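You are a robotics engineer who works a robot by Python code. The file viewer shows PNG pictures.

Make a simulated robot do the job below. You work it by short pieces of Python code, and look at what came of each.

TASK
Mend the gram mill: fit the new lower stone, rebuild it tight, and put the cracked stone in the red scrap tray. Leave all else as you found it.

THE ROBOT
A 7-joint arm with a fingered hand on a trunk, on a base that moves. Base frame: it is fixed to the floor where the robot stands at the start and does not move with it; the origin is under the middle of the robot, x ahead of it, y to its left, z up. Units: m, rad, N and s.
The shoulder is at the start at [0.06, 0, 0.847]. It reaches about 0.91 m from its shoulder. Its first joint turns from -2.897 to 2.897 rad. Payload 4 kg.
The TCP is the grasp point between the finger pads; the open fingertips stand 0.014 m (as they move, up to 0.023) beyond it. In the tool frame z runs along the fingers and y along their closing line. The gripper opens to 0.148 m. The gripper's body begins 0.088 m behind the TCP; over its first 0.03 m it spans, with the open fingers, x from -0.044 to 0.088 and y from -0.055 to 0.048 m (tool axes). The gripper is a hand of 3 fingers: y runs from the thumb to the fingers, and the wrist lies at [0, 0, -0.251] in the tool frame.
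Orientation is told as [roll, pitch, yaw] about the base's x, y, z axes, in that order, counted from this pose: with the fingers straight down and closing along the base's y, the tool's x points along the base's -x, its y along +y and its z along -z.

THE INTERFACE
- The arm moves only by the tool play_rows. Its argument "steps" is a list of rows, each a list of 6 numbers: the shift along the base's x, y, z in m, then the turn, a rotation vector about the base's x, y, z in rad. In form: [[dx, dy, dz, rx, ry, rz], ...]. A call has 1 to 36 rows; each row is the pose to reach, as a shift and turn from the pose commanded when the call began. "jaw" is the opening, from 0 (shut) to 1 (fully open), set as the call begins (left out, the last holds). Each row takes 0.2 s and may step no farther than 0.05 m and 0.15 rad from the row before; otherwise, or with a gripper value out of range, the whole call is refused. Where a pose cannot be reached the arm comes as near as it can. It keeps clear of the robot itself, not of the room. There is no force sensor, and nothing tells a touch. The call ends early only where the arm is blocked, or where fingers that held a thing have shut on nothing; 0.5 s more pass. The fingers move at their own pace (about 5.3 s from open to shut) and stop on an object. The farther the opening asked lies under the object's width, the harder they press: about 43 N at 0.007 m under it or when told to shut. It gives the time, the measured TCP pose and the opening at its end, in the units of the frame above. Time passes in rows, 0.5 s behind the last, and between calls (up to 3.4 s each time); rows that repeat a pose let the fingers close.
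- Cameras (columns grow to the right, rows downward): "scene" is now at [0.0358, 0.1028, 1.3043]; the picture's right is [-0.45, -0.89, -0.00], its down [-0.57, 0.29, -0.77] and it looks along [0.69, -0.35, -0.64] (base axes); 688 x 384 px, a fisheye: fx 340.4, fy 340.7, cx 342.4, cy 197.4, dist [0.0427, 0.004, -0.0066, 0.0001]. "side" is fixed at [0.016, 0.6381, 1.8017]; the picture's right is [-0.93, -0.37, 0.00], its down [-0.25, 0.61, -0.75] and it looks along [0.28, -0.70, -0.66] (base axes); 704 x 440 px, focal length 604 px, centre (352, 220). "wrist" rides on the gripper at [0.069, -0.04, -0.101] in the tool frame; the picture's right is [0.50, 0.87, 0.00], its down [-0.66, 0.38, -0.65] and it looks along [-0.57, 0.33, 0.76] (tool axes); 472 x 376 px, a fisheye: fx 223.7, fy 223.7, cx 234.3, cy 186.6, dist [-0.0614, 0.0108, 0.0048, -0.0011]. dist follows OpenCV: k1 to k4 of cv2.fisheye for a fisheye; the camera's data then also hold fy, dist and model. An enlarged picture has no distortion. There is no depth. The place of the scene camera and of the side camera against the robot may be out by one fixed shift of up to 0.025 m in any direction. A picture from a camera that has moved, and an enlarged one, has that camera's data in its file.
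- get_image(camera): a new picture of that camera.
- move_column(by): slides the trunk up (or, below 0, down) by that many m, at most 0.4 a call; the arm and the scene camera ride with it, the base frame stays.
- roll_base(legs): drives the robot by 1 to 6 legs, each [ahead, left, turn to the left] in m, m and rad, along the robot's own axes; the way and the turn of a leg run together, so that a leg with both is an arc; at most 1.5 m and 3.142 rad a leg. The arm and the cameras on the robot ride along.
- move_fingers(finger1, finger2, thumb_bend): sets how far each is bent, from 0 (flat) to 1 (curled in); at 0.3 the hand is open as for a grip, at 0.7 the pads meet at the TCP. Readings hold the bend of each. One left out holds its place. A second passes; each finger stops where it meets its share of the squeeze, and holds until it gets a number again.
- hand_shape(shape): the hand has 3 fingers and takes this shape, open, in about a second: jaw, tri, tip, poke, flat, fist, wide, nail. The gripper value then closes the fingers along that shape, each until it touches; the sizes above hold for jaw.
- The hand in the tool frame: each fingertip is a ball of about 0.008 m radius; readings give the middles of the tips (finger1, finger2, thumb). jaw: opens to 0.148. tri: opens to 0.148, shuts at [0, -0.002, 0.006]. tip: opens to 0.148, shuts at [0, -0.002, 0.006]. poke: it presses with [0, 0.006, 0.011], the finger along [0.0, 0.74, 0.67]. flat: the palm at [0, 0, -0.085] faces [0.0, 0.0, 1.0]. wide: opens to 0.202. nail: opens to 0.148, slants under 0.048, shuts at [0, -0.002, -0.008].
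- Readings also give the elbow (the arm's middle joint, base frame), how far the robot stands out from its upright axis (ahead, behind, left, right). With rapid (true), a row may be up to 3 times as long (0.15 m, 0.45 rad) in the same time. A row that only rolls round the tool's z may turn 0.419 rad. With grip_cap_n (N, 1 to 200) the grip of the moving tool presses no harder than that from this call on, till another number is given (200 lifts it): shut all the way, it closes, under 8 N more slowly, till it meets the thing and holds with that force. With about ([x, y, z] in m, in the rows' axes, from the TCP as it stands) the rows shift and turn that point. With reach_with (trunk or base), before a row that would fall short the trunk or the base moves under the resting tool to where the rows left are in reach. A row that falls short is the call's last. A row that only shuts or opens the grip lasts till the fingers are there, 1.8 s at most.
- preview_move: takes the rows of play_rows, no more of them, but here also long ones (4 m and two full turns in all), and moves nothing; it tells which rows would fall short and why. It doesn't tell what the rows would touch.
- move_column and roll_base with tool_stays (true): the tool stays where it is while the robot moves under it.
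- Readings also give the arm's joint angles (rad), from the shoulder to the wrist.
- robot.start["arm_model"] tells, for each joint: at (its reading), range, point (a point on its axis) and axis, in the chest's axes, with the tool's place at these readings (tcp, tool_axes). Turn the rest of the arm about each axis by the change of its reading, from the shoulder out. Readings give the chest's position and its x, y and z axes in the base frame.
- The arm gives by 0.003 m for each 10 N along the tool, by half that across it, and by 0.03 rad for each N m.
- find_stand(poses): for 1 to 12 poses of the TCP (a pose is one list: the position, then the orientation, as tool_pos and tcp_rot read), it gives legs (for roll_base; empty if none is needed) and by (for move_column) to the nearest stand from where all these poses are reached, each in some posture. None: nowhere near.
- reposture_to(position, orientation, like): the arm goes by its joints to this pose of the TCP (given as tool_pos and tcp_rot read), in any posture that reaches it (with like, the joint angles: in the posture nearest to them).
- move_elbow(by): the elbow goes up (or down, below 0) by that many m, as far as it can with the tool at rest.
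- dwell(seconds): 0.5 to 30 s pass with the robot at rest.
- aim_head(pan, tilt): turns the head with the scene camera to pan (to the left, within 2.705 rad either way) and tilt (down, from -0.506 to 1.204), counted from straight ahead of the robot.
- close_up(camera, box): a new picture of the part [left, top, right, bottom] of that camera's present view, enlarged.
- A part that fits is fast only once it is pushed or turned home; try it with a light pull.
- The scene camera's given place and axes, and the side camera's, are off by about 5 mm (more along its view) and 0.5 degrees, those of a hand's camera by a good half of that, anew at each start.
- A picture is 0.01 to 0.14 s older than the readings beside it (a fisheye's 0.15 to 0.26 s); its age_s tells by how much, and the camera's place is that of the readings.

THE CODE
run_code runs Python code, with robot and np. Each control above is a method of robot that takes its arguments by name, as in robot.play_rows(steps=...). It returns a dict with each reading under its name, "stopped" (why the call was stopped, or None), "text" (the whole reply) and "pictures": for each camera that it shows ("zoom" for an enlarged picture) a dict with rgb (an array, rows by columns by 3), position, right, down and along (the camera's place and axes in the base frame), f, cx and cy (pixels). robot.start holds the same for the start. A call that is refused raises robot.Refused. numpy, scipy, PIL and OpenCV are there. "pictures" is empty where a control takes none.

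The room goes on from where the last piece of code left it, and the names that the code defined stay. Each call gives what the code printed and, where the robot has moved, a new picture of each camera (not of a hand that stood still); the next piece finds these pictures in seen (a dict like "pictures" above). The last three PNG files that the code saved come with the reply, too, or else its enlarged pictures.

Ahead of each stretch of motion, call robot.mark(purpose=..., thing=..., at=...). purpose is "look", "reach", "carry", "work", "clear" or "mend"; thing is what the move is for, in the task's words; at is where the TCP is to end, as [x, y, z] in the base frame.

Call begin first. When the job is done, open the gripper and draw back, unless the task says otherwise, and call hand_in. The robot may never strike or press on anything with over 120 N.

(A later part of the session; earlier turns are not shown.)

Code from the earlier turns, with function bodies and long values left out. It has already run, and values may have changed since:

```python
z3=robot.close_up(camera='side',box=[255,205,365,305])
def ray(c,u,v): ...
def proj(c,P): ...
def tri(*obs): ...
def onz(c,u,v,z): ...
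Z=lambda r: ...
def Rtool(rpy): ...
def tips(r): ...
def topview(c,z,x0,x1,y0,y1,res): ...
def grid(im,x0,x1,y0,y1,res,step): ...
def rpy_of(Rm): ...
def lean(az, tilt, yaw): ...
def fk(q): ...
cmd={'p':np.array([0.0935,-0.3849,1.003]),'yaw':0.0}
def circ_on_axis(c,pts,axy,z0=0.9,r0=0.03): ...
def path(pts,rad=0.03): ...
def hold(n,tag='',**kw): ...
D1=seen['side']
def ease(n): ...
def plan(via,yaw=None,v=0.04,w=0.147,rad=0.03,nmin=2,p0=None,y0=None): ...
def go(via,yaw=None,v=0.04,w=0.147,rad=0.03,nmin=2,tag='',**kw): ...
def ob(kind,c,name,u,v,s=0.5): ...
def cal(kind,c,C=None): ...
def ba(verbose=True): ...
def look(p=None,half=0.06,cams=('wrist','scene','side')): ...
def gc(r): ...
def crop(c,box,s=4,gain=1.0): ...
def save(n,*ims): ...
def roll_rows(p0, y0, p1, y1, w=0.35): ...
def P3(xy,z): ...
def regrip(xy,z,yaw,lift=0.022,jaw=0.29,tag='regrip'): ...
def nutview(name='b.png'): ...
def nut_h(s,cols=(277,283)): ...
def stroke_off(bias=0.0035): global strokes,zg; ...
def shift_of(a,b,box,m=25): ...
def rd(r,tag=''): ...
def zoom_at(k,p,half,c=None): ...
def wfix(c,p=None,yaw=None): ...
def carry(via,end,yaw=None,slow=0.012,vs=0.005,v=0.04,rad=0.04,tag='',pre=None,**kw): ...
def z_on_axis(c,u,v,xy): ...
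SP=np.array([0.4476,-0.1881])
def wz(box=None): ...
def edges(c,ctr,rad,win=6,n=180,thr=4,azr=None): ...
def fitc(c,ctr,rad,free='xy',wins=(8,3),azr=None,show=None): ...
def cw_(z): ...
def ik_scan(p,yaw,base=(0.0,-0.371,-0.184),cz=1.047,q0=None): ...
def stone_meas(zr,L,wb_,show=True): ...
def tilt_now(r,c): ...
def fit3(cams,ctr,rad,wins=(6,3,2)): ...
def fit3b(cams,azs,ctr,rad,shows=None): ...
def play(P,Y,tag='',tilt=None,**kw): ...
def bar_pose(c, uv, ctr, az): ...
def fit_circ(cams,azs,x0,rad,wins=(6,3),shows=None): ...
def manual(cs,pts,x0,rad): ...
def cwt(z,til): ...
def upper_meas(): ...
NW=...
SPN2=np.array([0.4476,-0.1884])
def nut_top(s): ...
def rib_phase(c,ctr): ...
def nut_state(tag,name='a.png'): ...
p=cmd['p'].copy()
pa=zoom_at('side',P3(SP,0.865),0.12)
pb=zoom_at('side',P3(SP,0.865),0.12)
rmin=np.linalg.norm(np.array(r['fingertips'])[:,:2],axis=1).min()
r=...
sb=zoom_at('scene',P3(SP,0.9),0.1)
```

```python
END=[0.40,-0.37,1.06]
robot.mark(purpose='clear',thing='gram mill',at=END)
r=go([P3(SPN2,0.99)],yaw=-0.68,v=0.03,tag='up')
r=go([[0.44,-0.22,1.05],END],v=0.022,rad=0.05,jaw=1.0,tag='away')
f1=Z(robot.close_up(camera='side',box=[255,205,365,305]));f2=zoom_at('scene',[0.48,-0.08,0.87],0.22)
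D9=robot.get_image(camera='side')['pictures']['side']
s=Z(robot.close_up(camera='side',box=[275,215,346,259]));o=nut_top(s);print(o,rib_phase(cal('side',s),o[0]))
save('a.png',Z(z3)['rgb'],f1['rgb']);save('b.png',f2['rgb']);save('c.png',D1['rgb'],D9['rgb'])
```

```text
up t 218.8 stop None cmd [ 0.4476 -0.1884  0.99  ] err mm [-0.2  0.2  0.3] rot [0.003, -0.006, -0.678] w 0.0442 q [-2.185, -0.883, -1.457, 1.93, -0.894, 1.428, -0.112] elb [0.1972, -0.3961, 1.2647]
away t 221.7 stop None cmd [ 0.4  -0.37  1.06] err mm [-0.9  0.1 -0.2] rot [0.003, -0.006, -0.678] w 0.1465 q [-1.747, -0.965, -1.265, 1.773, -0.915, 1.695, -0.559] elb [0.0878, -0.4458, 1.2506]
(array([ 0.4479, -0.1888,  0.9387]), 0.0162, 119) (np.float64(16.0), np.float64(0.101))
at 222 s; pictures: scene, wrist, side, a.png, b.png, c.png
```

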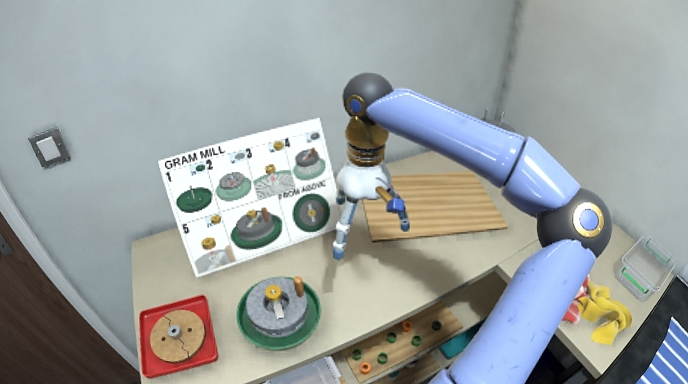

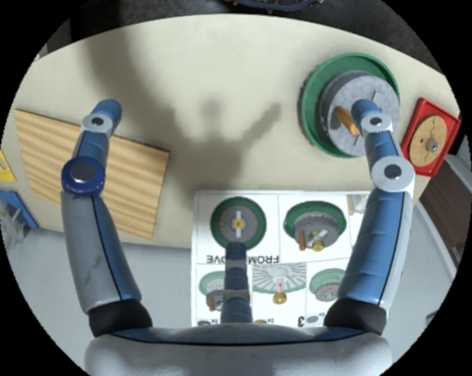

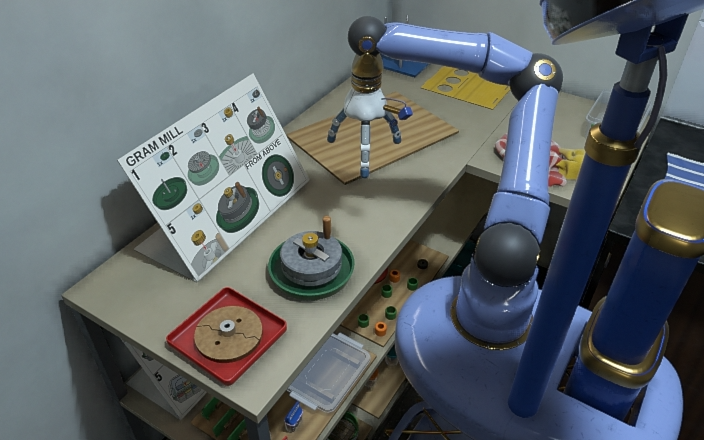

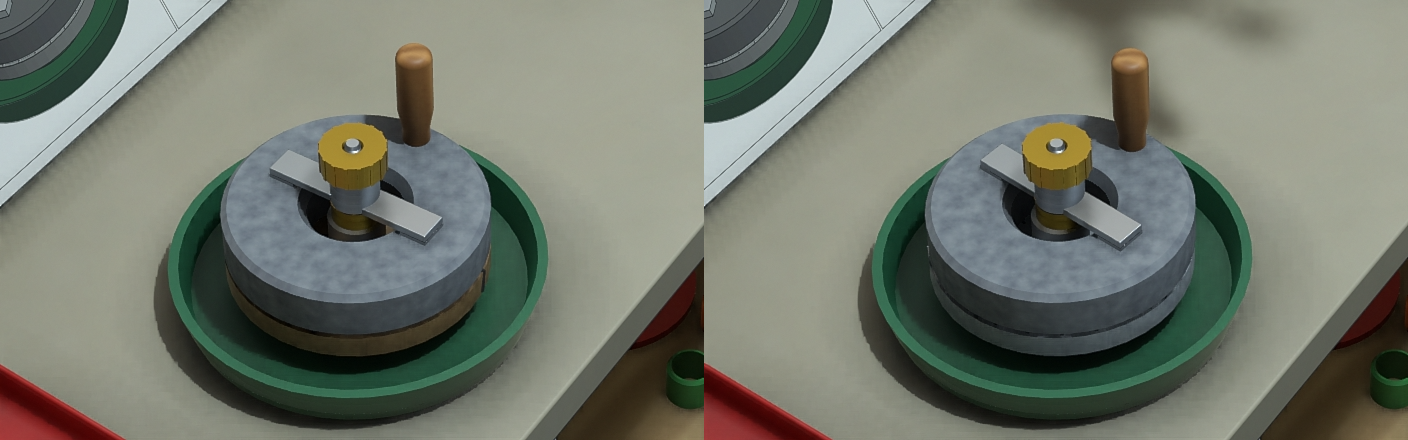

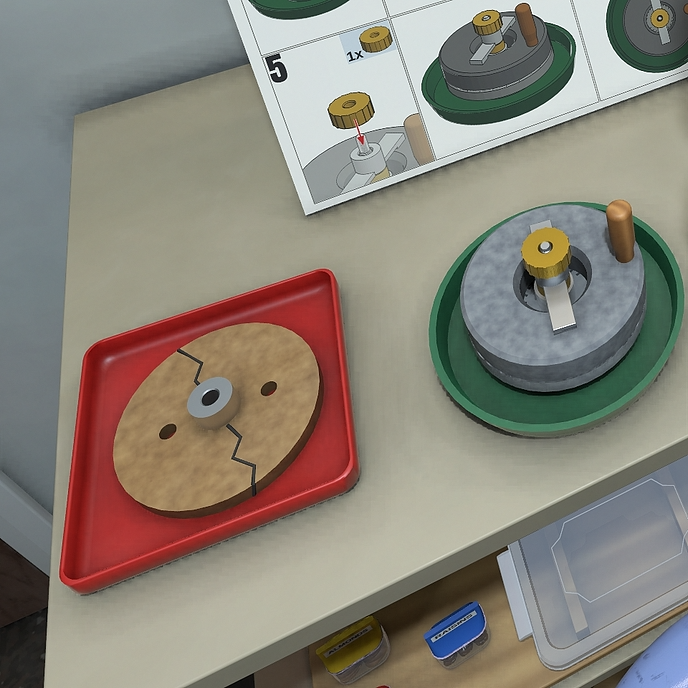

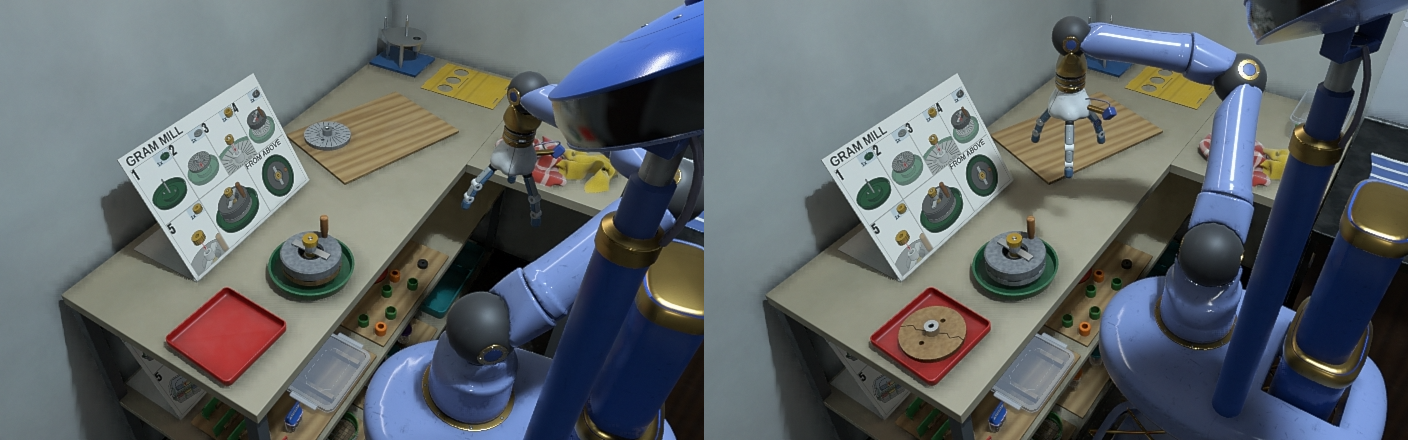

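Request:
hand_in()

```text
Handed in.
```

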